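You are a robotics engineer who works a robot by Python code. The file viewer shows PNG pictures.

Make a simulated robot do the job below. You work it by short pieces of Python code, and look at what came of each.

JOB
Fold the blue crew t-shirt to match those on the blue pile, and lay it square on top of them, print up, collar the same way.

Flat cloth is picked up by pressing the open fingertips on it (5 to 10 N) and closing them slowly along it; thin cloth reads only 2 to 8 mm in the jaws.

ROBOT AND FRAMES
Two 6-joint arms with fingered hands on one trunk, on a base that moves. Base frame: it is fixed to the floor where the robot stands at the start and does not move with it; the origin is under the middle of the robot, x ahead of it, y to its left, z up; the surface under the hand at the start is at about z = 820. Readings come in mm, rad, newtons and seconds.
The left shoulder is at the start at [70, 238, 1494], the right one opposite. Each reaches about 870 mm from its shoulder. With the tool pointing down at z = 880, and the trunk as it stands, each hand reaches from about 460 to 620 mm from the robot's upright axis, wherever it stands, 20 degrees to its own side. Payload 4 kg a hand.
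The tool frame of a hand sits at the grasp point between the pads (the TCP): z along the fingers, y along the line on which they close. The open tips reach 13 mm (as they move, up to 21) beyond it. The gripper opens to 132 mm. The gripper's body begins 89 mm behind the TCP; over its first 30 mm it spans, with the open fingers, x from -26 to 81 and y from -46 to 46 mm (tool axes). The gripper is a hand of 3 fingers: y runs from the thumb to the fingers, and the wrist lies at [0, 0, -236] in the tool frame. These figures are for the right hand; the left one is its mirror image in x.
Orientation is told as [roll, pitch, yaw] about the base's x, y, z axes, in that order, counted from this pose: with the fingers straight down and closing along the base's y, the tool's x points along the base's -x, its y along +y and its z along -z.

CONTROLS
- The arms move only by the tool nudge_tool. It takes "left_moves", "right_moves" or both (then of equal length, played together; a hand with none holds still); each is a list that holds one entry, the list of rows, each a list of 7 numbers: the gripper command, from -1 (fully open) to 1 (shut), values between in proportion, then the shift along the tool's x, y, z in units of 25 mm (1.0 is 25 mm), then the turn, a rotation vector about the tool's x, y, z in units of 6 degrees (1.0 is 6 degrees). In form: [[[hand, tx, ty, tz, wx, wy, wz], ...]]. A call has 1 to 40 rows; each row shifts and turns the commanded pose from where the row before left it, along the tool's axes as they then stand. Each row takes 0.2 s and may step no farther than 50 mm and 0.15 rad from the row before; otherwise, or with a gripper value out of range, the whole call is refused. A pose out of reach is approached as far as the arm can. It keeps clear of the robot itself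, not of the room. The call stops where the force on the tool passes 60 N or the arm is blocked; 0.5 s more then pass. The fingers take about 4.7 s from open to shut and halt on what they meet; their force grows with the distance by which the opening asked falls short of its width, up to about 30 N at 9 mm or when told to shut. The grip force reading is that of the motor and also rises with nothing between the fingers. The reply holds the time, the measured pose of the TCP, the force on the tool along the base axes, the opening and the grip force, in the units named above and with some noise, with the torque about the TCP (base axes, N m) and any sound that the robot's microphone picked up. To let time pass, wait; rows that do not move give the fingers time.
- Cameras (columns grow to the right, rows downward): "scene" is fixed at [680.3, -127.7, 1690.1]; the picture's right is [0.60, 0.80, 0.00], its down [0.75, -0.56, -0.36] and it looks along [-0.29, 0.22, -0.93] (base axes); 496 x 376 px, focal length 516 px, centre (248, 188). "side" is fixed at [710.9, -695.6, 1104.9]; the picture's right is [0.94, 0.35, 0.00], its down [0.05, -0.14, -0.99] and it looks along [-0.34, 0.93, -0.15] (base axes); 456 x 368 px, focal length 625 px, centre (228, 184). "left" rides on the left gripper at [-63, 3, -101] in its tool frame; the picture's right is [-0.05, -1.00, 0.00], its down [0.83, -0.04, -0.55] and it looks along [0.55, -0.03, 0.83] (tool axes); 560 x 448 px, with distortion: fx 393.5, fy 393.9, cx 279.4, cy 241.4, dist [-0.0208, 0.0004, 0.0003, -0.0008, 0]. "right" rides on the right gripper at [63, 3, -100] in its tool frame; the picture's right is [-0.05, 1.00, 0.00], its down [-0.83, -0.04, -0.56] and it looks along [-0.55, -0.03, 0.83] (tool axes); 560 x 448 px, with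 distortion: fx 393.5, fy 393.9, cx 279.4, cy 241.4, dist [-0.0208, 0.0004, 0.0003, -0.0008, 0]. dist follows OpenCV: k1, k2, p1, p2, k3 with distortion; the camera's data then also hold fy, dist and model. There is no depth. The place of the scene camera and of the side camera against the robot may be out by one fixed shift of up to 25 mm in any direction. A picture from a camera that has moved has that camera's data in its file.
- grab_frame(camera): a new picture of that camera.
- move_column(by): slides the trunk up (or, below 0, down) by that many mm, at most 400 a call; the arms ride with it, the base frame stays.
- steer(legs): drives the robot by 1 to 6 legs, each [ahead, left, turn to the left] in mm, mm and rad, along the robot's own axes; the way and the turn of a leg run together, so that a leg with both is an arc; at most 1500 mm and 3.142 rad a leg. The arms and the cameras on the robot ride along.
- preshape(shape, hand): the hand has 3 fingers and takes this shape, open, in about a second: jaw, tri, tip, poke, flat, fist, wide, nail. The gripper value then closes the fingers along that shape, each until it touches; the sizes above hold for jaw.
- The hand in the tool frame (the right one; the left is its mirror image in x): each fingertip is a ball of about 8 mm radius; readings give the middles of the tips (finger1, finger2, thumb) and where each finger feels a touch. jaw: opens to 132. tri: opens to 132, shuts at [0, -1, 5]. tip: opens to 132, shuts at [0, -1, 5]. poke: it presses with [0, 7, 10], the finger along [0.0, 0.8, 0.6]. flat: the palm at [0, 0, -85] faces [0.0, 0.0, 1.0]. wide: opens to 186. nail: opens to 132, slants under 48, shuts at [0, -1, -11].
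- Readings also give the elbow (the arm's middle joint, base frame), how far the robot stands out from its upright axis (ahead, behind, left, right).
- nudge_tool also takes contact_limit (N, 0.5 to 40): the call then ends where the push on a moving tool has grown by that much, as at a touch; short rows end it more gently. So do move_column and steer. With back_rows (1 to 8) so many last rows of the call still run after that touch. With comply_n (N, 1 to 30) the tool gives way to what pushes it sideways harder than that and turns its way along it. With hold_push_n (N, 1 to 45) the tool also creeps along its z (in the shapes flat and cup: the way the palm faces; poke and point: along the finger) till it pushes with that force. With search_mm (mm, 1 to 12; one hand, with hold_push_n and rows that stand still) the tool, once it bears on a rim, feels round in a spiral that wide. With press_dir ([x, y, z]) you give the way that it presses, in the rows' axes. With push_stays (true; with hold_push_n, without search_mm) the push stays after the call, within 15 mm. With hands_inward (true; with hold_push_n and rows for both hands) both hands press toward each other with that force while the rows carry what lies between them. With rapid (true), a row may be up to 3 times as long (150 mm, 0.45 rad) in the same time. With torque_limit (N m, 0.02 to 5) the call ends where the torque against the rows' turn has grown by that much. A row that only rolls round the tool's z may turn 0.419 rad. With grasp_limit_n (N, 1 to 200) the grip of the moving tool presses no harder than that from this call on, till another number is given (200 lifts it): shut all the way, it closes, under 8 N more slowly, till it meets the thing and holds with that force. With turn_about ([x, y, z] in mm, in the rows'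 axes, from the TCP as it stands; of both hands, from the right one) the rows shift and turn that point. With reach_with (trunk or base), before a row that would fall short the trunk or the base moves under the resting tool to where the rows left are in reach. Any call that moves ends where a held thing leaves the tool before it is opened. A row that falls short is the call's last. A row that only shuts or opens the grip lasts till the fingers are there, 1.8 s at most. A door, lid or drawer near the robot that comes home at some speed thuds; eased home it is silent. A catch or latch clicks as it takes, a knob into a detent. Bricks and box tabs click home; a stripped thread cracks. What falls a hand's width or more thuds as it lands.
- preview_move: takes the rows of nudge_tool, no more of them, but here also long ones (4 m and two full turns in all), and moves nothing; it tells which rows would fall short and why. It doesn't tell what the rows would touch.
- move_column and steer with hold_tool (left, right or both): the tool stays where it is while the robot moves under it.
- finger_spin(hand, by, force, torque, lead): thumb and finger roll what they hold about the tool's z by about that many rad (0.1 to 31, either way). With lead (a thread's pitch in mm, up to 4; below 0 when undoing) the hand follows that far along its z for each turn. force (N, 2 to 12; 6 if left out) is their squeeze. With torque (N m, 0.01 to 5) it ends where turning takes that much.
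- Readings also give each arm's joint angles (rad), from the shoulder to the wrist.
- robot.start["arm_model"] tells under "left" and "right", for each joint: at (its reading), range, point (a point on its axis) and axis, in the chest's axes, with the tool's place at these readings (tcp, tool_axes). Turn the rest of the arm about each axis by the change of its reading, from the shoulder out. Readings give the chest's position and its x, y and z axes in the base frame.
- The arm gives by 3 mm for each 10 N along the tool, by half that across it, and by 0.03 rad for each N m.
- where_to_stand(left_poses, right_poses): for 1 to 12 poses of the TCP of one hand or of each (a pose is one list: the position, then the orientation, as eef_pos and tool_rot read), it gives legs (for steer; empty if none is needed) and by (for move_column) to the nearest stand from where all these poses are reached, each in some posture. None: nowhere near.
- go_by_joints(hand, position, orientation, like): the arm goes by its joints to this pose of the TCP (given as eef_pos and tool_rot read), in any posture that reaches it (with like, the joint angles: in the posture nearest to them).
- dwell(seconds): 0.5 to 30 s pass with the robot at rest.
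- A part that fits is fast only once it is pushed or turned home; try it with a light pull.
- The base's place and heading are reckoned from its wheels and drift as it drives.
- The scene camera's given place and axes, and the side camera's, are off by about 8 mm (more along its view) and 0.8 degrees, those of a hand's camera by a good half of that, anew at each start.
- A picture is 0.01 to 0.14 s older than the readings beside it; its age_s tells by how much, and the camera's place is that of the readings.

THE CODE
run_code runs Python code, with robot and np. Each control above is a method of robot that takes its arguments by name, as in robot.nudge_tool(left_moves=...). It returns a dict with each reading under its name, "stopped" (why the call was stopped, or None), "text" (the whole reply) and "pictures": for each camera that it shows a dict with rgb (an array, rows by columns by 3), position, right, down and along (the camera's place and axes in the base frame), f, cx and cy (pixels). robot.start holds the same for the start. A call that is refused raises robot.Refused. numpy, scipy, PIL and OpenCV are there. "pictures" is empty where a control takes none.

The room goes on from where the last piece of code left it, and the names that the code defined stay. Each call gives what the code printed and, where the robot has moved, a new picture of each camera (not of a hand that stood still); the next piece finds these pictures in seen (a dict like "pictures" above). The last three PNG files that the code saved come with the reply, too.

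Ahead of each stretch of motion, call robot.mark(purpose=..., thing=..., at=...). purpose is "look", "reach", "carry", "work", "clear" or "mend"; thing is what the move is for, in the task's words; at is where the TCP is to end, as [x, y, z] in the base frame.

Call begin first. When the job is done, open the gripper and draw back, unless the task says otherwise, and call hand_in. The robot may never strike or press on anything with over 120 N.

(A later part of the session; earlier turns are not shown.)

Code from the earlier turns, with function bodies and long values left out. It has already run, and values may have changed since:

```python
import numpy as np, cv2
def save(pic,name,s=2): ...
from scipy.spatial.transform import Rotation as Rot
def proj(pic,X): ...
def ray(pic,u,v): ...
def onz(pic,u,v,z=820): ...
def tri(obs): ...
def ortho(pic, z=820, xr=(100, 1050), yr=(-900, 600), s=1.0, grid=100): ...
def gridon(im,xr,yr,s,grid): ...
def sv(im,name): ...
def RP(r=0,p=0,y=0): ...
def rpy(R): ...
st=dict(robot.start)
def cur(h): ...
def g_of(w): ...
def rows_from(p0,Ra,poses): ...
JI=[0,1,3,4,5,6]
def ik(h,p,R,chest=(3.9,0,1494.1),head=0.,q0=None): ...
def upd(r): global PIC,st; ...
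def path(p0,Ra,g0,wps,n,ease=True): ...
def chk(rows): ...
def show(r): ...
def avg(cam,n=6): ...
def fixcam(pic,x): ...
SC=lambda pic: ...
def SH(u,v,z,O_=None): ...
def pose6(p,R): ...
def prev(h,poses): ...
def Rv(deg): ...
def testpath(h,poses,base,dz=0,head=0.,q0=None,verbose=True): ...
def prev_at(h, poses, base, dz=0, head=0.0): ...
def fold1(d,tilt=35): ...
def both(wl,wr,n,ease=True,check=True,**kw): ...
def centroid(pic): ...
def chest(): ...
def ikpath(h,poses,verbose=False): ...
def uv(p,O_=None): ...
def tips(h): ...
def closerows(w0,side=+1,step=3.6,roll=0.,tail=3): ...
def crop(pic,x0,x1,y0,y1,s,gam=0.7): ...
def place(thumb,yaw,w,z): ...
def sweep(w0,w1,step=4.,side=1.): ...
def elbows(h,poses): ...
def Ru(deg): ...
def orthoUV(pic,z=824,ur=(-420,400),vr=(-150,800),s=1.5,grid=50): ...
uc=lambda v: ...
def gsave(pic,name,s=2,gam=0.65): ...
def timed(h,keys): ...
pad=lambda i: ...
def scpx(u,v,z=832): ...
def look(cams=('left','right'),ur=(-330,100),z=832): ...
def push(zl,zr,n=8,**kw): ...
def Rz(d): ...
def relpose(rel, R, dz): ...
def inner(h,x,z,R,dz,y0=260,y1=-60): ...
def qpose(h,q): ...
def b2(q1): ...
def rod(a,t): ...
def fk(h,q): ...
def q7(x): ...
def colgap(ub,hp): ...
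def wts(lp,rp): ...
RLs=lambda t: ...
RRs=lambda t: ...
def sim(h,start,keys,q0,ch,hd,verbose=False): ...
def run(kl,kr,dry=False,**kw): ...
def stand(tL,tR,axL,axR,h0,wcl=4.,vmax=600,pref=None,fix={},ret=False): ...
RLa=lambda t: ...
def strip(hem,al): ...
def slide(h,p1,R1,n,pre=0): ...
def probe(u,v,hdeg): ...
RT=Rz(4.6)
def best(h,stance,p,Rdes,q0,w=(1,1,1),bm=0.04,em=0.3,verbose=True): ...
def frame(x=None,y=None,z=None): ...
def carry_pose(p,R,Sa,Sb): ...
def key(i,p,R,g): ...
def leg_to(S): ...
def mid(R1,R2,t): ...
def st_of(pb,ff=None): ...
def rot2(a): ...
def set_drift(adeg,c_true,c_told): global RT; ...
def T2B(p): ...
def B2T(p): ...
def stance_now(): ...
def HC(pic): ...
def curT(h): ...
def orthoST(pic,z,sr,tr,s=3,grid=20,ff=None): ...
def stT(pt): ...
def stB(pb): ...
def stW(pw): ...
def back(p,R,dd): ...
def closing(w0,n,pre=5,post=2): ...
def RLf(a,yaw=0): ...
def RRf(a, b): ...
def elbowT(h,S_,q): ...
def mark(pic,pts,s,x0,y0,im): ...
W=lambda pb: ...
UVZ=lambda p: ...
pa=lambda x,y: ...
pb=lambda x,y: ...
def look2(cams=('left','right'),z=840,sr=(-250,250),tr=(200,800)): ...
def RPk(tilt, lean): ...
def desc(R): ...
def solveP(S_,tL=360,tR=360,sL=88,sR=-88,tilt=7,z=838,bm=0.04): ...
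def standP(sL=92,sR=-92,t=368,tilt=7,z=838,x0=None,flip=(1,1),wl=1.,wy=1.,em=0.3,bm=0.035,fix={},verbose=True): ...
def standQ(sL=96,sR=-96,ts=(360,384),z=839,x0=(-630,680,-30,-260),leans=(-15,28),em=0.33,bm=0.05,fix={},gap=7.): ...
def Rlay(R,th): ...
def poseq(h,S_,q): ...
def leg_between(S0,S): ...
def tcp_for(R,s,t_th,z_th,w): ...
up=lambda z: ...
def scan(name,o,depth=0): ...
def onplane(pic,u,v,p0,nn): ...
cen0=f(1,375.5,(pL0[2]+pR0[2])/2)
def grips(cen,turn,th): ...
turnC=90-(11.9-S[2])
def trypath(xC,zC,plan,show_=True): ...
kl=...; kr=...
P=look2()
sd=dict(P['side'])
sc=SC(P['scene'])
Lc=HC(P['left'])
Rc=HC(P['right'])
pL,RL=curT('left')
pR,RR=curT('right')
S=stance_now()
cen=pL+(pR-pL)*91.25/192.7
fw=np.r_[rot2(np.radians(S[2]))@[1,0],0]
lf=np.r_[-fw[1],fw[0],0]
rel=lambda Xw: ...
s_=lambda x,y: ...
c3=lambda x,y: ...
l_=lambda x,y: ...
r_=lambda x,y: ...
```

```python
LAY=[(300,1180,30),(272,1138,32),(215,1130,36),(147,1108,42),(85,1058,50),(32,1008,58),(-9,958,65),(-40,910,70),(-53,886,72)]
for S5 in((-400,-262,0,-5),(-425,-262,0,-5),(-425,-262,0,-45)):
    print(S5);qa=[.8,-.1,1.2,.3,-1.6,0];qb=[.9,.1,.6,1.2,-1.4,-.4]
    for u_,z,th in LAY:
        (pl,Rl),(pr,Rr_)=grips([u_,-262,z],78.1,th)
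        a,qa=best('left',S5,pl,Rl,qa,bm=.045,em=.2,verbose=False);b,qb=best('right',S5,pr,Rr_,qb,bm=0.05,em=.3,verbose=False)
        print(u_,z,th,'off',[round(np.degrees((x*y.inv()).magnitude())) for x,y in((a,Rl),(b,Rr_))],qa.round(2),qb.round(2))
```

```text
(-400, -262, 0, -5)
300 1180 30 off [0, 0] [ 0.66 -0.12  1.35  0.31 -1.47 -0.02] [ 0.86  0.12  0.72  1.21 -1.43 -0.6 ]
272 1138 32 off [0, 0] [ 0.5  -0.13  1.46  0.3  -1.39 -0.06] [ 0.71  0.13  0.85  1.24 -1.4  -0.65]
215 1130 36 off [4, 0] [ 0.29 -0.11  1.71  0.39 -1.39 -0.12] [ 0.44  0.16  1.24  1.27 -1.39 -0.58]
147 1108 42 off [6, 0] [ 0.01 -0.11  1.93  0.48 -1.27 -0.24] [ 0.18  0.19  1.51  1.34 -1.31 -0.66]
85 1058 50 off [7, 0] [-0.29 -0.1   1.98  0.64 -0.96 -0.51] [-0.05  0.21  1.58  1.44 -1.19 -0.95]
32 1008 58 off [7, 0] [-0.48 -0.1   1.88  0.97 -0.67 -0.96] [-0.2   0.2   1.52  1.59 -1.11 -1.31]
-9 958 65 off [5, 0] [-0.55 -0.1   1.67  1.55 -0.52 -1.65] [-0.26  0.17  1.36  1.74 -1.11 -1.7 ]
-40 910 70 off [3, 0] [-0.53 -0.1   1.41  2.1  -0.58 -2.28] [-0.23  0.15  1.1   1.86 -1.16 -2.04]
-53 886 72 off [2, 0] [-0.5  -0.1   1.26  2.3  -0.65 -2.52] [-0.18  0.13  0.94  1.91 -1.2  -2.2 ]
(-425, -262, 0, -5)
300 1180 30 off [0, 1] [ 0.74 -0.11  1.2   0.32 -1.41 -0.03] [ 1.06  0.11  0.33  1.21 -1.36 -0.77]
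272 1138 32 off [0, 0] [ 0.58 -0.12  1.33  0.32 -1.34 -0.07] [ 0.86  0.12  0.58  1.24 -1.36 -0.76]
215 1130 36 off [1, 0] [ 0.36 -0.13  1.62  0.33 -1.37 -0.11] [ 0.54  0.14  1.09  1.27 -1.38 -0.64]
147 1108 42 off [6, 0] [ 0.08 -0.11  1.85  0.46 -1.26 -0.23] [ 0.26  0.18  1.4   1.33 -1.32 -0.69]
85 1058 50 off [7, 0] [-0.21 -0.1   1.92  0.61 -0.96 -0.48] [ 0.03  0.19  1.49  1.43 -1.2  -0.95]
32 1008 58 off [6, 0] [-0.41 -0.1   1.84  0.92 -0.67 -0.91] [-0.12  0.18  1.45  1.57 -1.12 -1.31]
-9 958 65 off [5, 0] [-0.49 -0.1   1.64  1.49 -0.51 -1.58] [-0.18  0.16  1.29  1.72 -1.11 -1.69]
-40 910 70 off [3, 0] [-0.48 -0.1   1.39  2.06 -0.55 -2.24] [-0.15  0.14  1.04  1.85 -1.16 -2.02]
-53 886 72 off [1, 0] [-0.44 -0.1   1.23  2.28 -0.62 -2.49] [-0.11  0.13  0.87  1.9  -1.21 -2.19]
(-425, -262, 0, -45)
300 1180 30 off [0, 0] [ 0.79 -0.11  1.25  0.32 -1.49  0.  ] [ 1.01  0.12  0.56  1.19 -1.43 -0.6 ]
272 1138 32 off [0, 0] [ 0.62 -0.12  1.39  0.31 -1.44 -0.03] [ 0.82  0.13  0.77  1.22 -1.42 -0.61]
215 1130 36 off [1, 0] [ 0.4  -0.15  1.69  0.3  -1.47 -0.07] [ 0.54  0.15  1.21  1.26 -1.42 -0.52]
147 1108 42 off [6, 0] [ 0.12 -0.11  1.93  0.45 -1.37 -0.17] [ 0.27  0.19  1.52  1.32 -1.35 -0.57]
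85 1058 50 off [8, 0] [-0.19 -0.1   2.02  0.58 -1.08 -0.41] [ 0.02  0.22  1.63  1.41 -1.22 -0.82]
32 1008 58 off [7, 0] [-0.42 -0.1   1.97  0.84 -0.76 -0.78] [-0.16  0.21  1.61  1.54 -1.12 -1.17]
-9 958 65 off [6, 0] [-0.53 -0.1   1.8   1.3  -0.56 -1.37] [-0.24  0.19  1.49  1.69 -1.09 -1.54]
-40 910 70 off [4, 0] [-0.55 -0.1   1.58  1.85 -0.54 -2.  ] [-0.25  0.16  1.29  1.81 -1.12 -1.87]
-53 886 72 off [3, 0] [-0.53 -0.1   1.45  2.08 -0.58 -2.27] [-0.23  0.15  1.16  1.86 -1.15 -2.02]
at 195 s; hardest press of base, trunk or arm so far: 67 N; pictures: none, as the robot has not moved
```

```python
S5=(-412,-264,0,-5)
print(leg_to(S5))
r=upd(robot.steer(legs=[leg_to(S5)]));show(r)
if r['stopped']:print(r['text'])
print(stance_now())
for h in('left','right'):print(h,curT(h)[0].round(1))
P={k:avg(k,4) for k in('left','right')}
sv(np.hstack([crop(P[c],0,560,0,448,1.7,.55) for c in('left','right')]),'b.png')
def mapUV(P,z,ur=(-150,420),vr=(-520,0),s=1.7):
    return np.hstack([orthoUV(HC(P[c]),z=z,ur=ur,vr=vr,s=s) for c in('left','right')])
sv(mapUV(P,853),'a.png')
```

```text
[376.54235482946916, -841.2523374812149, 0.4317197551196597]
stopped: None t 200.8
left [825.1, -520.9, 1218.8] [ 33.5 -20.7 -98.1] F [-0.2, -0.1, -0.5] w 11.8 gf 30.3
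right [843.0, -711.3, 1218.4] [ 53.1  44.7 -37. ] F [1.0, 0.8, -2.2] w 11.0 gf 29.9
(-415.09164167484533, -268.1760424891041, -0.556900946257179, -5.2999999999999545)
left [ 229.6 -185.2 1218.8]
right [ 227.5 -376.4 1218.4]
at 202 s; hardest press of base, trunk or arm so far: 67 N; pictures: scene, right, left, side, b.png, a.png
```

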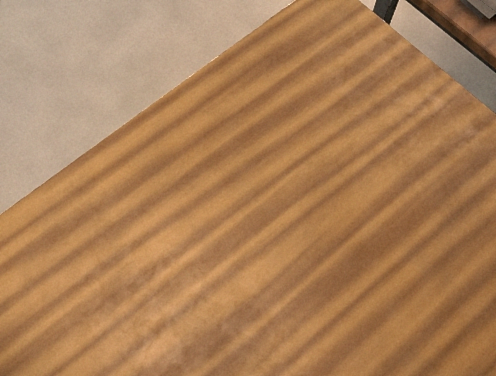

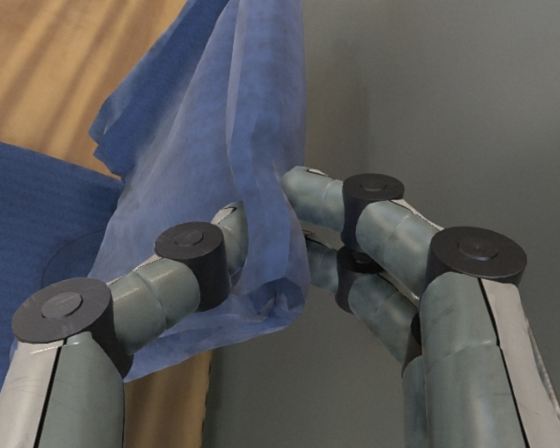

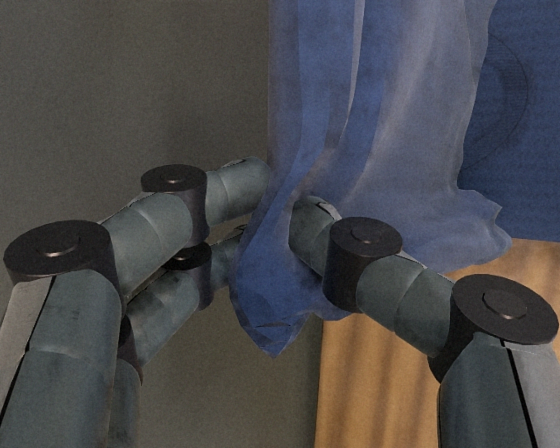

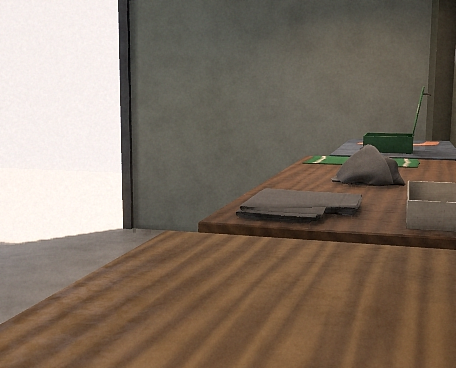

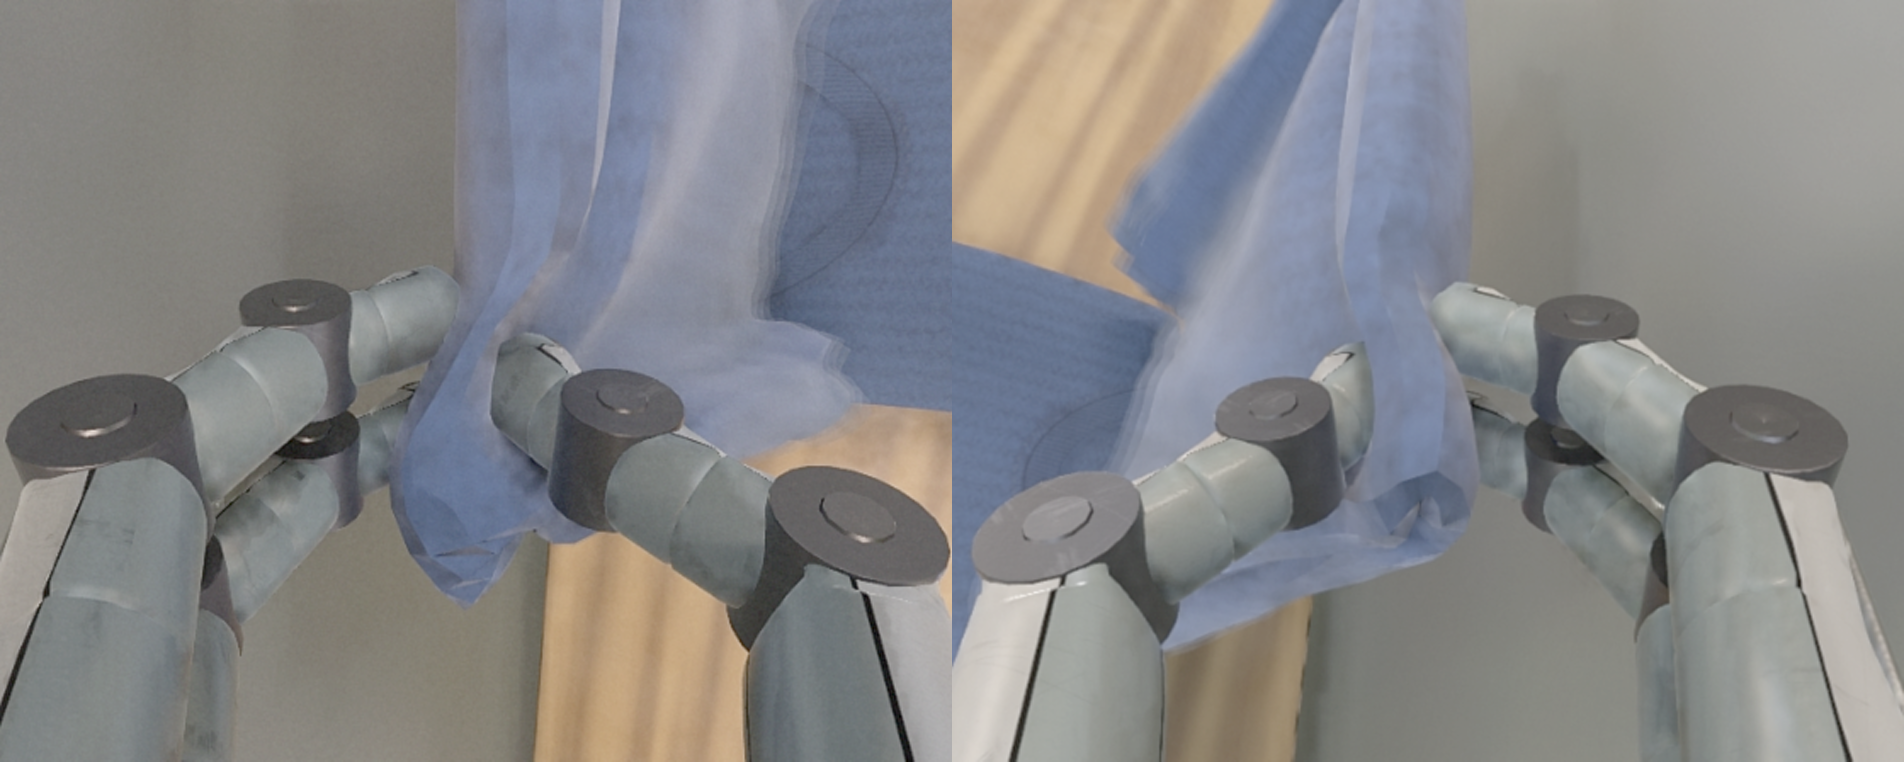

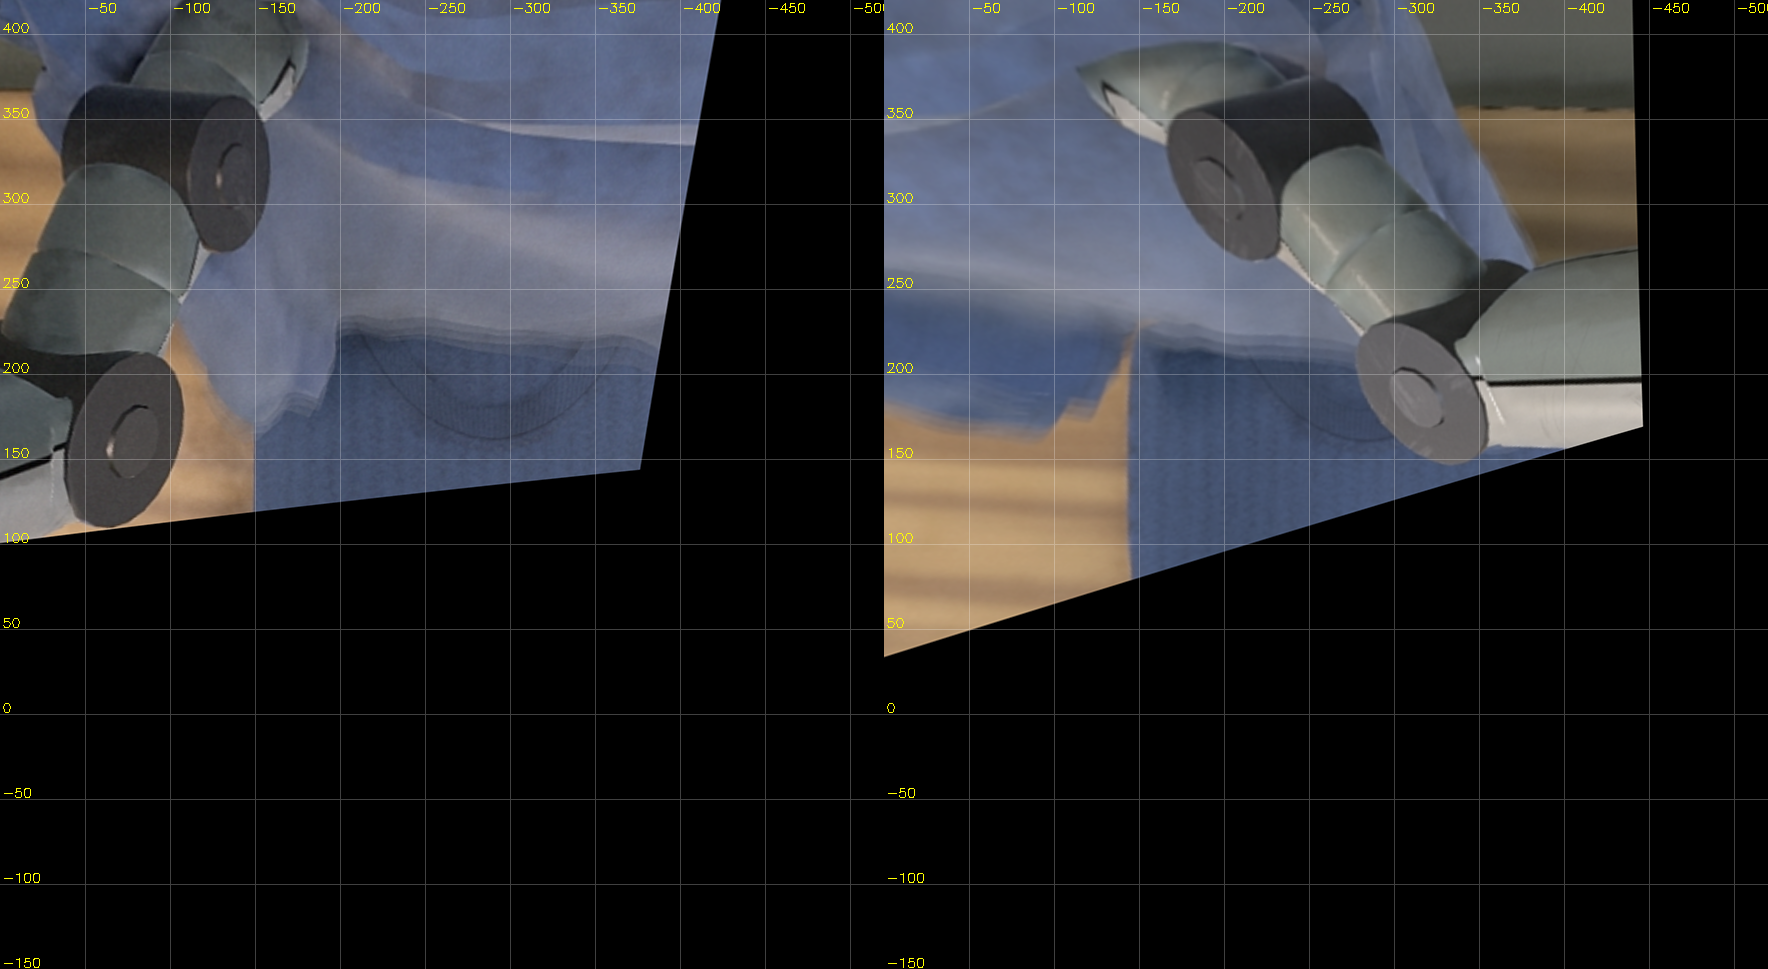

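```python
PA=P
PL=dict(c=np.array([162.,-288.]),a=-1.0)
def pil(u_,z,dv=0): return np.r_[PL['c']+rot2(np.radians(PL['a']))@[u_-162,dv],z]
def laykeys(plan,verbose=True):
    S_=stance_now();qa=np.array(st['left_joint angles'])[JI];qb=np.array(st['right_joint angles'])[JI];kl=[];kr=[]
    for i,u_,z,th,dv in plan:
        (pl,Rl),(pr,Rr_)=grips(pil(u_,z,dv),78.1+PL['a'],th)
        a,qa=best('left',S_,pl,Rl,qa,bm=.05,em=.2,verbose=False);b,qb=best('right',S_,pr,Rr_,qb,bm=0.05,em=.3,verbose=False)
        if verbose:print(i,u_,z,th,'off',[round(np.degrees((x*y.inv()).magnitude())) for x,y in((a,Rl),(b,Rr_))],qa.round(2),qb.round(2))
        kl.append(key(i,pl,a,1));kr.append(key(i,pr,b,1))
    return kl,kr
kl,kr=laykeys([(2,236,1218,30,10),(6,284,1208,30,2),(9,299,1186,30,0),(13,282,1146,32,0),(17,228,1134,35,0)])
run(kl,kr)
P={k:avg(k,4) for k in('left','right')}
sv(np.hstack([crop(P[c],0,560,0,448,1.7,.55) for c in('left','right')]),'b.png')
sv(mapUV(P,860,ur=(0,420)),'a.png')
```

```text
2 236 1218 30 off [0, 0] [ 0.57 -0.16  1.63  0.27 -1.66  0.02] [ 0.64  0.17  1.22  1.23 -1.52 -0.33]
6 284 1208 30 off [0, 0] [ 0.7  -0.15  1.37  0.28 -1.53  0.  ] [ 0.84  0.15  0.83  1.22 -1.47 -0.51]
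9 299 1186 30 off [0, 0] [ 0.72 -0.14  1.26  0.29 -1.44 -0.02] [ 0.95  0.14  0.57  1.22 -1.42 -0.66]
13 282 1146 32 off [0, 0] [ 0.6  -0.15  1.32  0.29 -1.36 -0.07] [ 0.84  0.15  0.63  1.25 -1.39 -0.73]
17 228 1134 35 off [4, 0] [ 0.4  -0.14  1.57  0.36 -1.4  -0.11] [ 0.55  0.17  1.08  1.28 -1.4  -0.62]
left err 0.0 limit margin 0.24 @ 2 body margin 0.05 @ 17 elbow z 1210.0
right err 0.0 limit margin 0.48 @ 1 body margin 0.41 @ 17 elbow z 1237.0
stopped: None t 208.2
left [825.1, -533.6, 1134.2] [  38.   -22.1 -102.3] F [0.1, -0.3, -0.4] w 11.8 gf 29.6
right [841.9, -725.3, 1135.3] [ 58.   41.2 -34. ] F [1.2, 0.7, -2.3] w 11.0 gf 30.0
at 209 s; hardest press of base, trunk or arm so far: 67 N; pictures: scene, right, left, side, b.png, a.png
```

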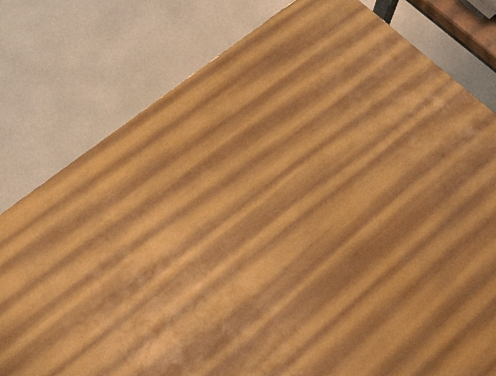

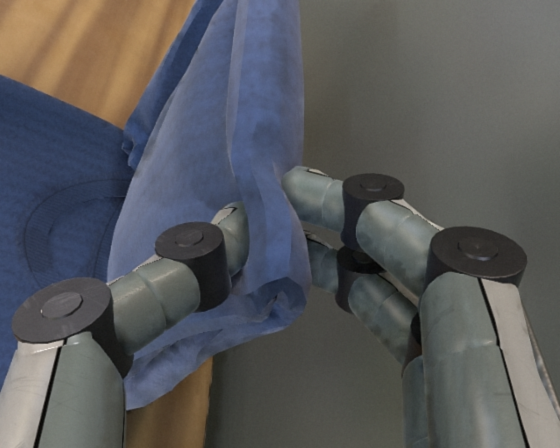

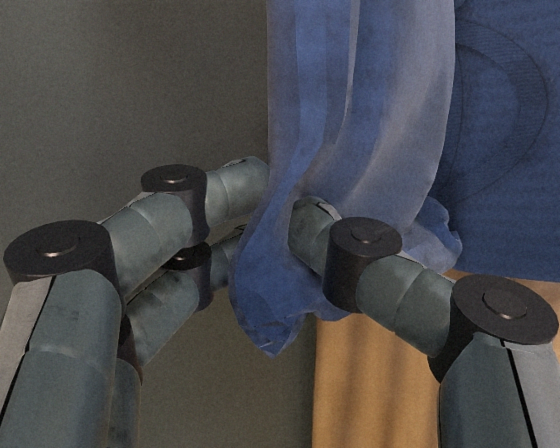

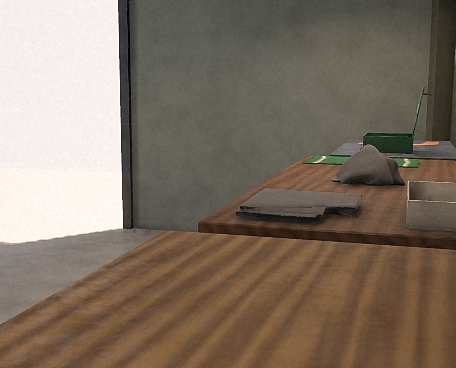

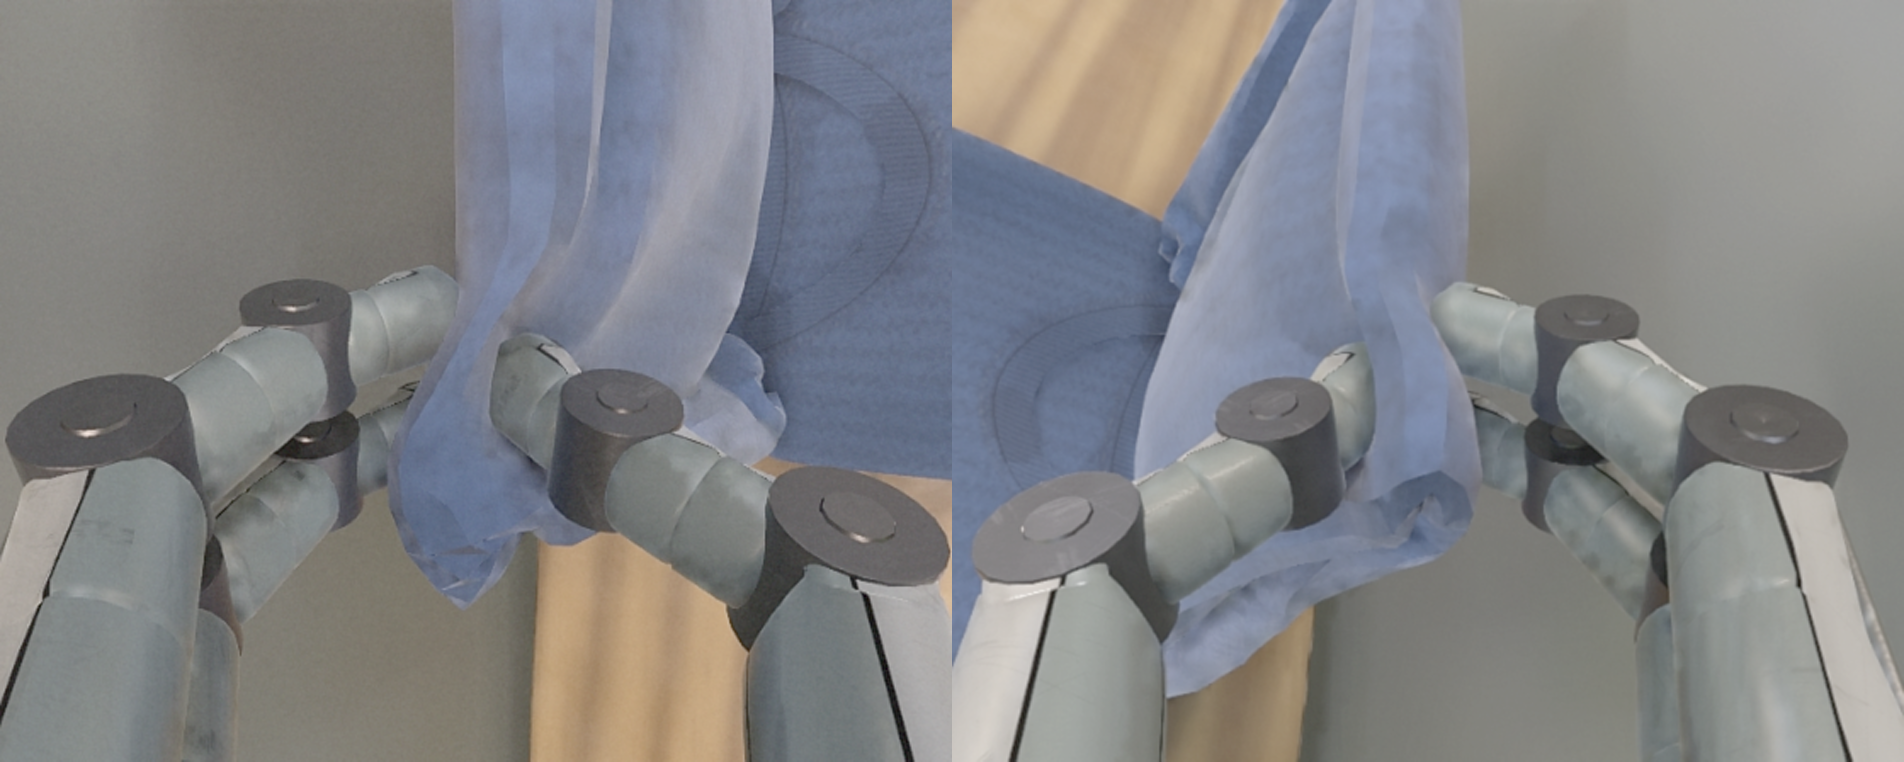

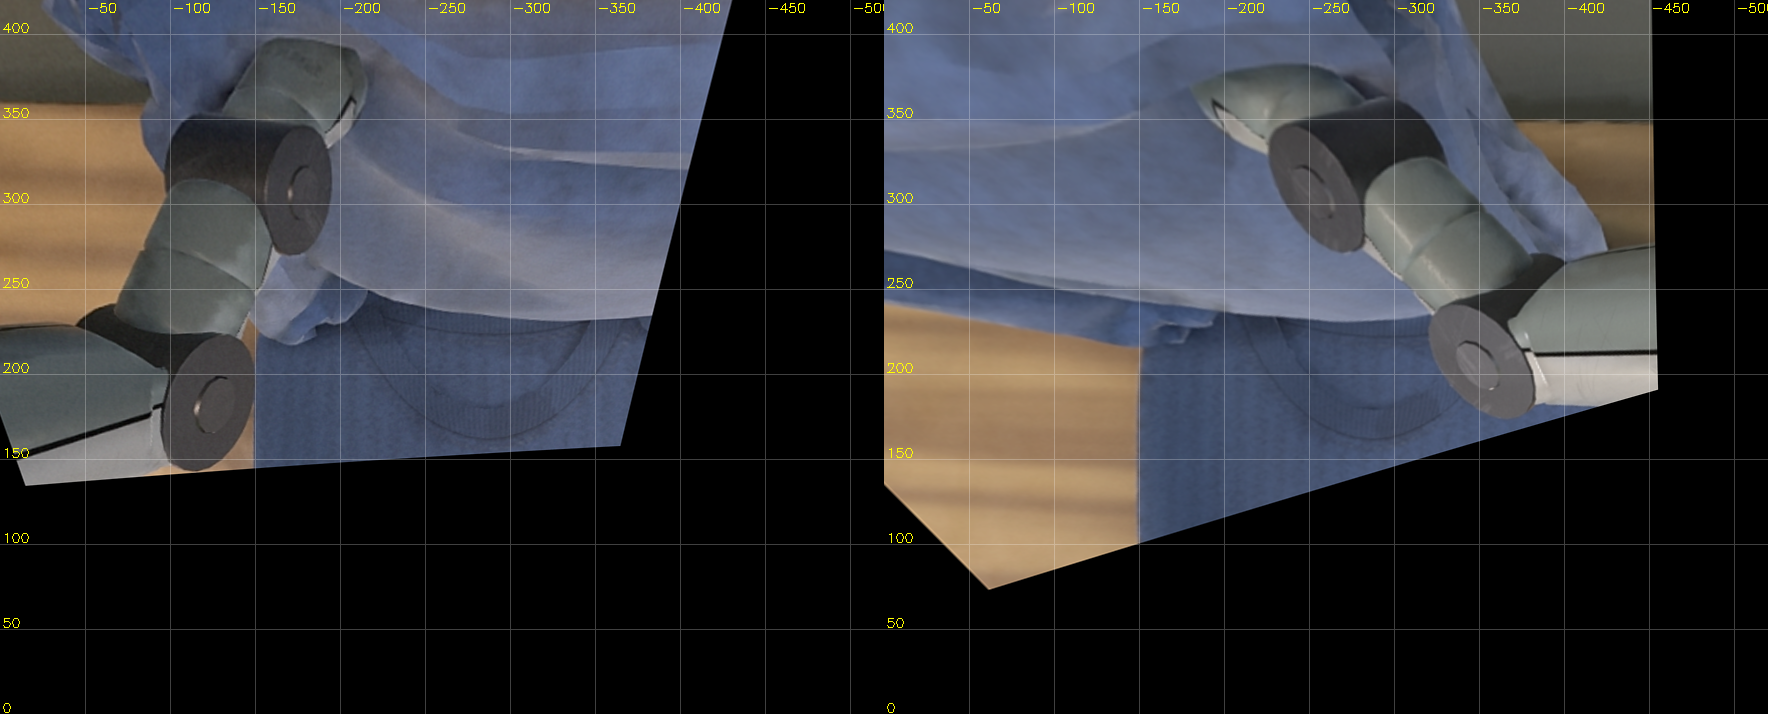

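```python
PB=P
kl,kr=laykeys([(2,208,1131,37,0),(6,150,1111,43,0),(10,88,1062,51,0),(14,34,1012,59,0),(18,-4,966,65,0)])
run(kl,kr)
P={k:avg(k,4) for k in('left','right')}
sv(np.hstack([crop(P[c],0,560,0,448,1.7,.55) for c in('left','right')]),'b.png')
sv(mapUV(P,860,ur=(-100,420)),'a.png')
```

```text
2 208 1131 37 off [7, 0] [ 0.34 -0.12  1.64  0.43 -1.4  -0.14] [ 0.46  0.18  1.2   1.3  -1.38 -0.62]
6 150 1111 43 off [10, 0] [ 0.07 -0.1   1.85  0.54 -1.25 -0.28] [ 0.23  0.22  1.45  1.37 -1.31 -0.69]
10 88 1062 51 off [10, 0] [-0.21 -0.1   1.91  0.7  -0.98 -0.55] [-0.    0.23  1.53  1.48 -1.18 -0.97]
14 34 1012 59 off [10, 0] [-0.41 -0.09  1.82  1.02 -0.71 -1.  ] [-0.16  0.22  1.49  1.62 -1.11 -1.33]
18 -4 966 65 off [9, 0] [-0.48 -0.09  1.65  1.48 -0.59 -1.56] [-0.21  0.2   1.34  1.75 -1.11 -1.66]
left err 0.0 limit margin 0.27 @ 1 body margin 0.04 @ 3 elbow z 1169.0
right err 0.0 limit margin 0.58 @ 1 body margin 0.35 @ 18 elbow z 1176.0
stopped: None t 213.8
left [595.7, -553.7, 964.7] [  70.5  -13.  -115.6] F [0.4, -0.2, -0.2] w 11.5 gf 30.7
right [613.9, -744.2, 964.5] [ 76.7  16.  -25.3] F [1.3, 0.4, -2.2] w 10.8 gf 30.4
at 215 s; hardest press of base, trunk or arm so far: 67 N; pictures: scene, right, left, side, b.png, a.png
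```

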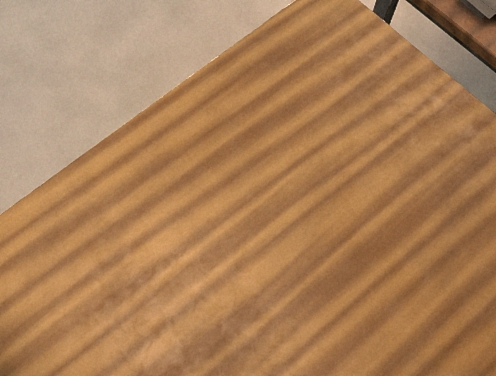

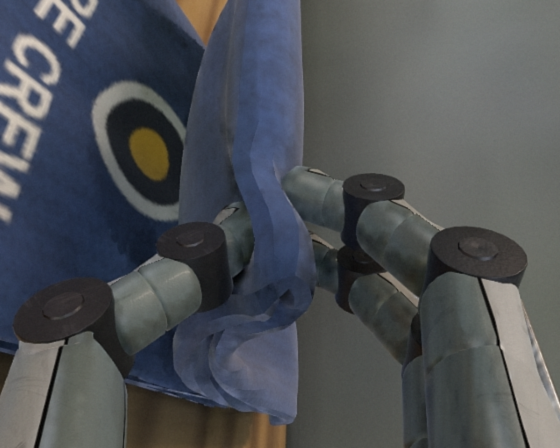

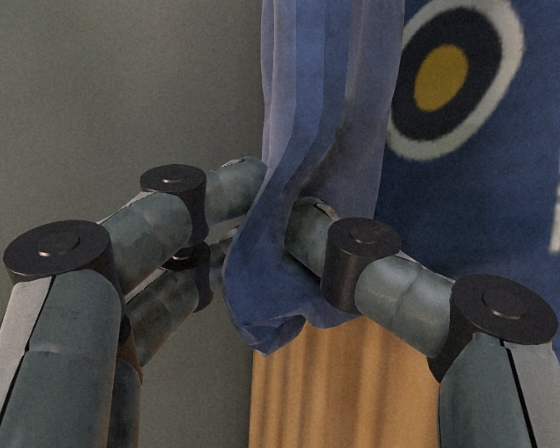

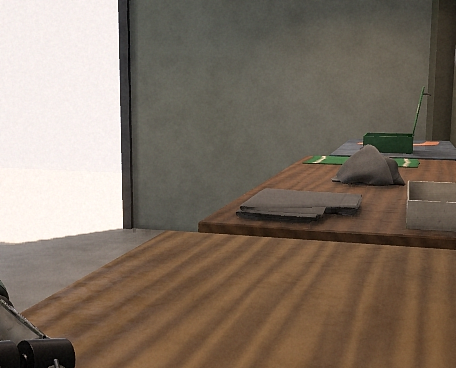

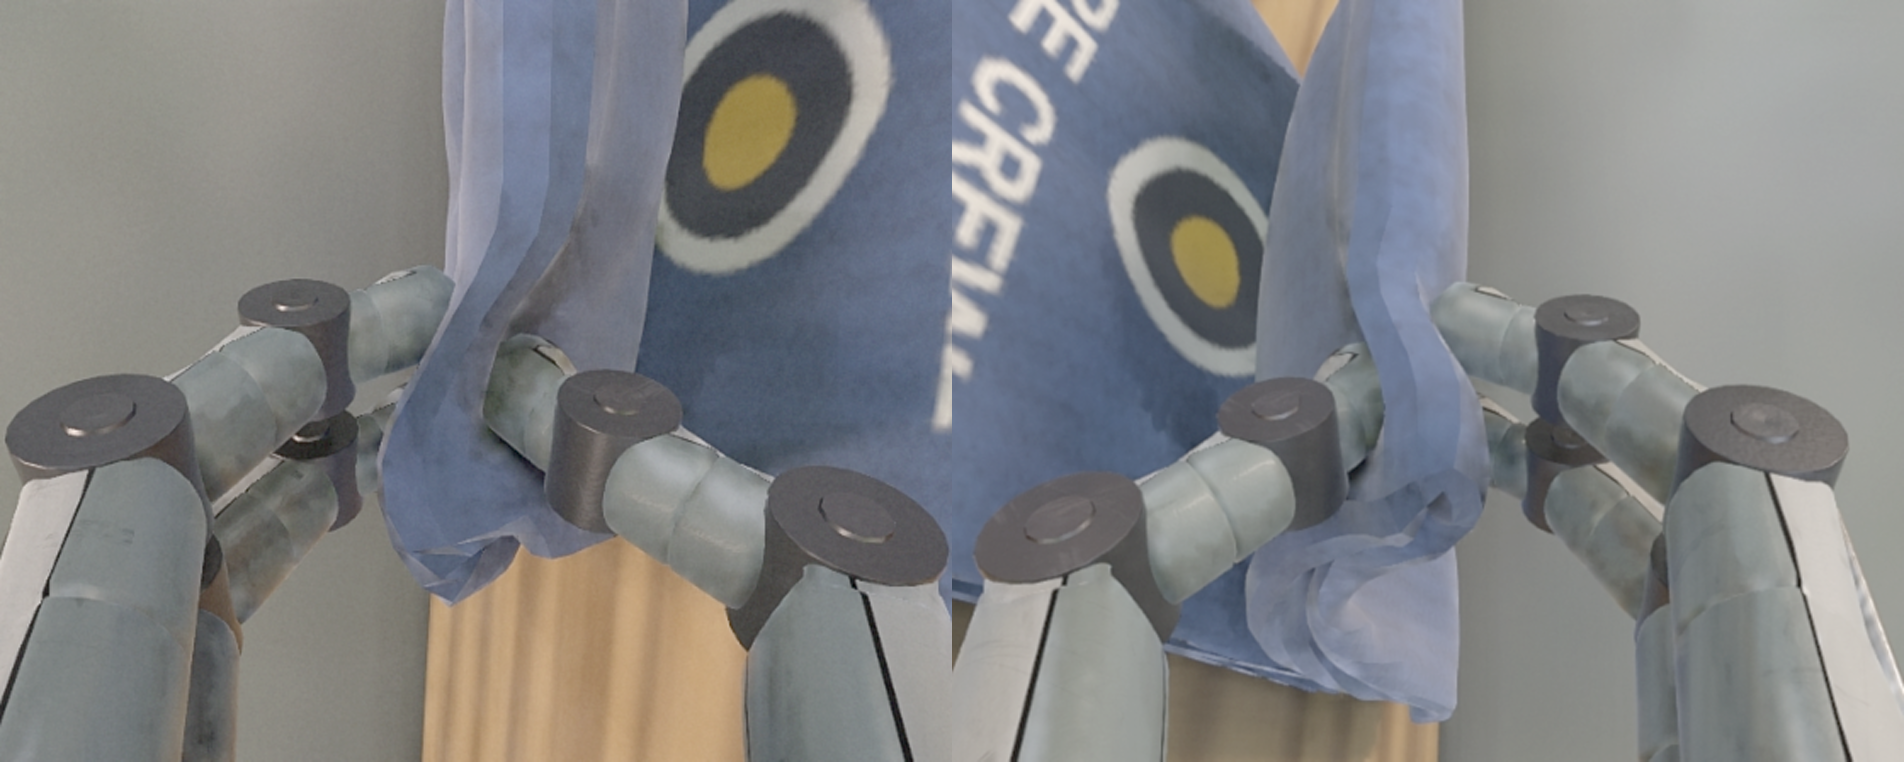

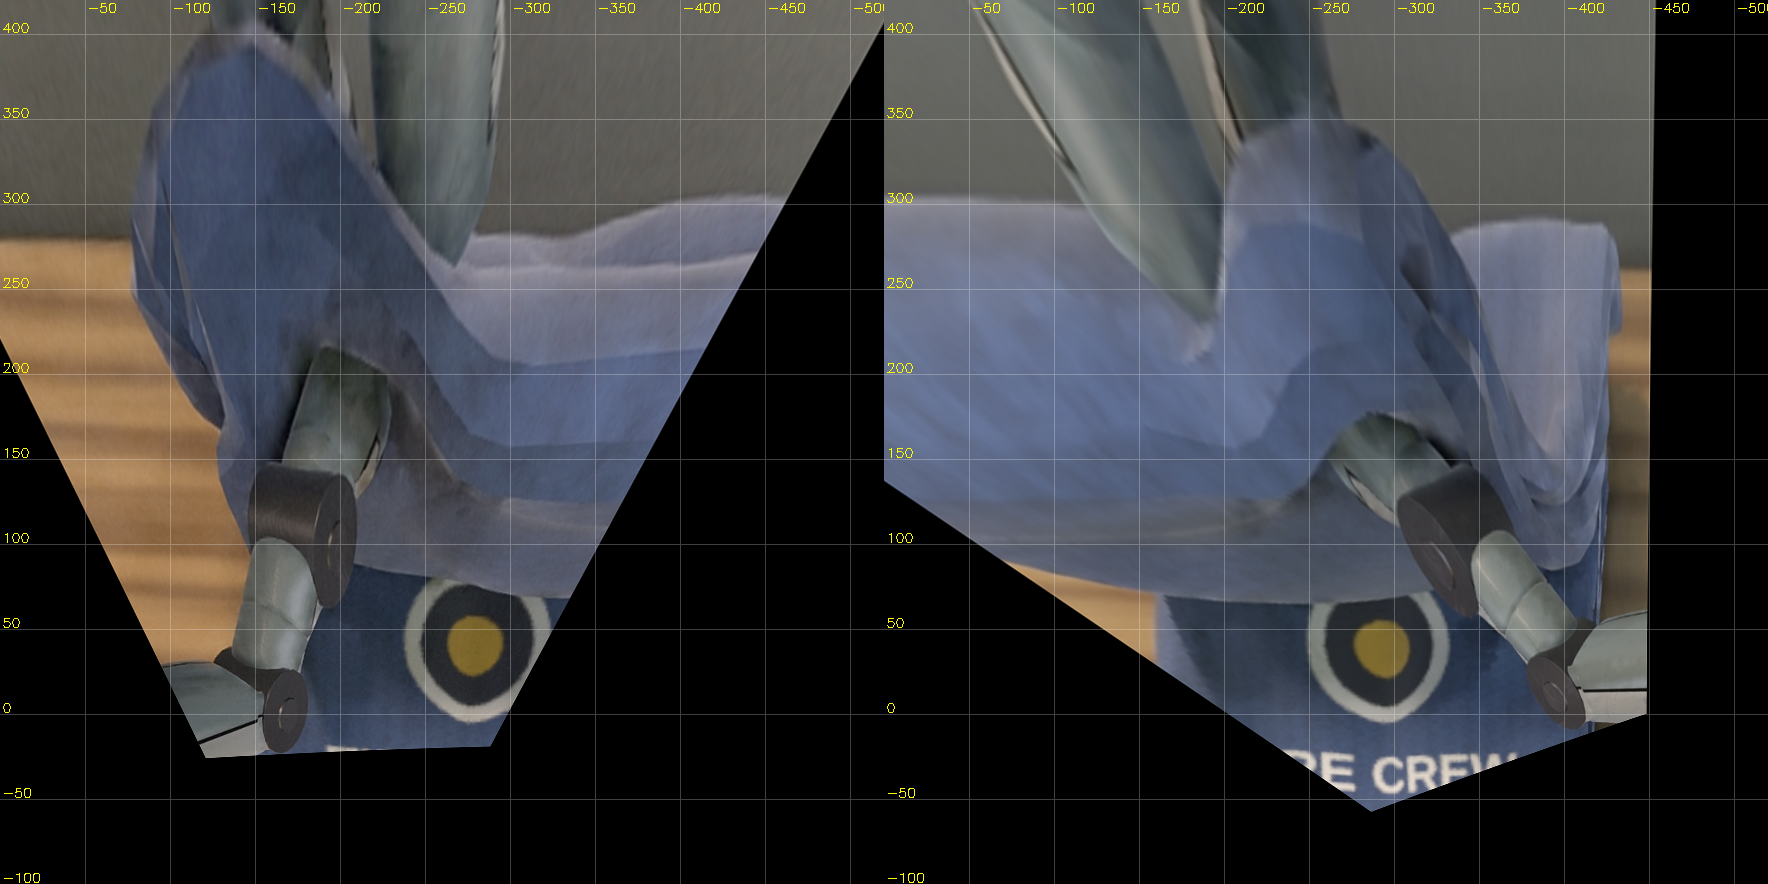

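```python
PC=P
Lc=HC(P['left']);Rc=HC(P['right'])
def blob(pic):
    im=pic['rgb'].astype(int);m=((im[...,0]-im[...,2]>50)&(im[...,1]-im[...,2]>35)&(im[...,0]-im[...,1]<45)).astype(np.uint8)
    n,lab,stt,cn=cv2.connectedComponentsWithStats(m);return [(cn[i].round(1),stt[i][4]) for i in range(1,n) if 300<stt[i][4]<4000]
print(blob(Lc),blob(Rc))
X,e=tri([(Lc,441,77.5),(Rc,148.5,153.5)]);print('logo',UVZ(X),e)
print('text',[UVZ(onz(Rc,*r_(*a),X[2]+3)) for a in((960,110),(1055,130),(955,320),(970,380))])
kl,kr=laykeys([(3,-30,938,68,0),(7,-62,906,71,0),(10,-78,892,72,0),(12,-84,886,72,0)])
run(kl,kr,dry=True)
```

```text
[(array([439.7,  76.9]), np.int32(2339)), (array([368.8, 381.9]), np.int32(1576)), (array([285.6, 396.1]), np.int32(2798)), (array([325. , 386.2]), np.int32(2945)), (array([407.2, 400.5]), np.int32(2859)), (array([256.5, 398. ]), np.int32(838))] [(array([197.8,  12.4]), np.int32(726)), (array([149.4, 152.6]), np.int32(1349))]
logo [  47.6 -284.   849.9] [np.float64(0.47743404998071537), np.float64(0.47743404998073485)]
text [array([ -43.2, -305.4,  852.9]), array([ -20.7, -288.6,  852.9]), array([ -26. , -356.6,  852.9]), array([ -18.1, -368.5,  852.9])]
3 -30 938 68 off [7, 0] [-0.51 -0.09  1.53  1.79 -0.59 -1.93] [-0.23  0.18  1.23  1.83 -1.13 -1.86]
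7 -62 906 71 off [6, 0] [-0.51 -0.09  1.35  2.11 -0.66 -2.32] [-0.23  0.17  1.08  1.91 -1.18 -2.09]
10 -78 892 72 off [5, 0] [-0.51 -0.09  1.27  2.22 -0.7  -2.45] [-0.23  0.16  1.    1.94 -1.2  -2.18]
12 -84 886 72 off [5, 0] [-0.5  -0.09  1.24  2.25 -0.72 -2.49] [-0.23  0.16  0.97  1.95 -1.21 -2.21]
left err 0.0 limit margin 0.31 @ 3 body margin 0.05 @ 4 elbow z 1192.0
right err 0.0 limit margin 0.56 @ 12 body margin 0.31 @ 12 elbow z 1174.0
at 219 s; hardest press of base, trunk or arm so far: 67 N; pictures: scene, side
```

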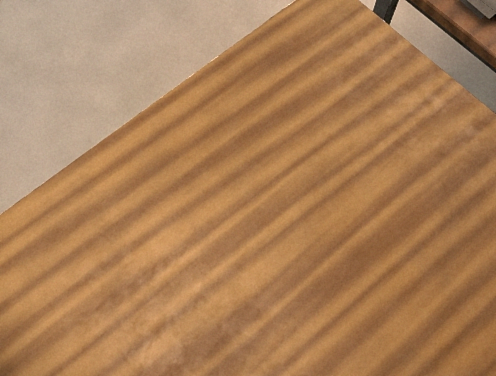

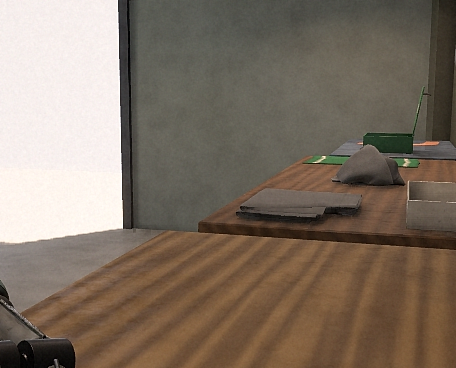

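```python
kl,kr=laykeys([(3,-30,938,68,0),(7,-61,906,71,0),(10,-76,891,72,0),(12,-81,884,72,0)],verbose=False)
run(kl,kr)
for h in('left','right'):print(h,[B2T(x).round(1) for x in tips(h)])
P={k:avg(k,4) for k in('left','right')}
sv(np.hstack([crop(P[c],0,560,0,448,1.7,.55) for c in('left','right')]),'b.png')
sv(mapUV(P,860,ur=(-200,320)),'a.png')
```

```text
left err 0.0 limit margin 0.31 @ 3 body margin 0.05 @ 4 elbow z 1192.0
right err 0.0 limit margin 0.56 @ 12 body margin 0.31 @ 12 elbow z 1173.0
stopped: None t 227.3
left [518.5, -560.2, 883.6] [  76.1   -8.  -113.1] F [0.4, -0.3, 0.1] w 11.5 gf 29.6
right [535.8, -752.8, 884.2] [ 80.7   9.9 -23.9] F [-0.6, -0.4, 1.2] w 9.6 gf 29.6
right_touch: [-, -, [-6.1, -35.0, -24.4]]
left [array([ -78.5, -204.5,  895. ]), array([ -67.7, -183.8,  891.2]), array([ -81. , -192.5,  877.2])]
right [array([ -89. , -375.6,  896.8]), array([ -68.5, -387.3,  891.7]), array([ -83.6, -384.6,  875. ])]
at 228 s; hardest press of base, trunk or arm so far: 67 N; pictures: scene, right, left, side, b.png, a.png
```

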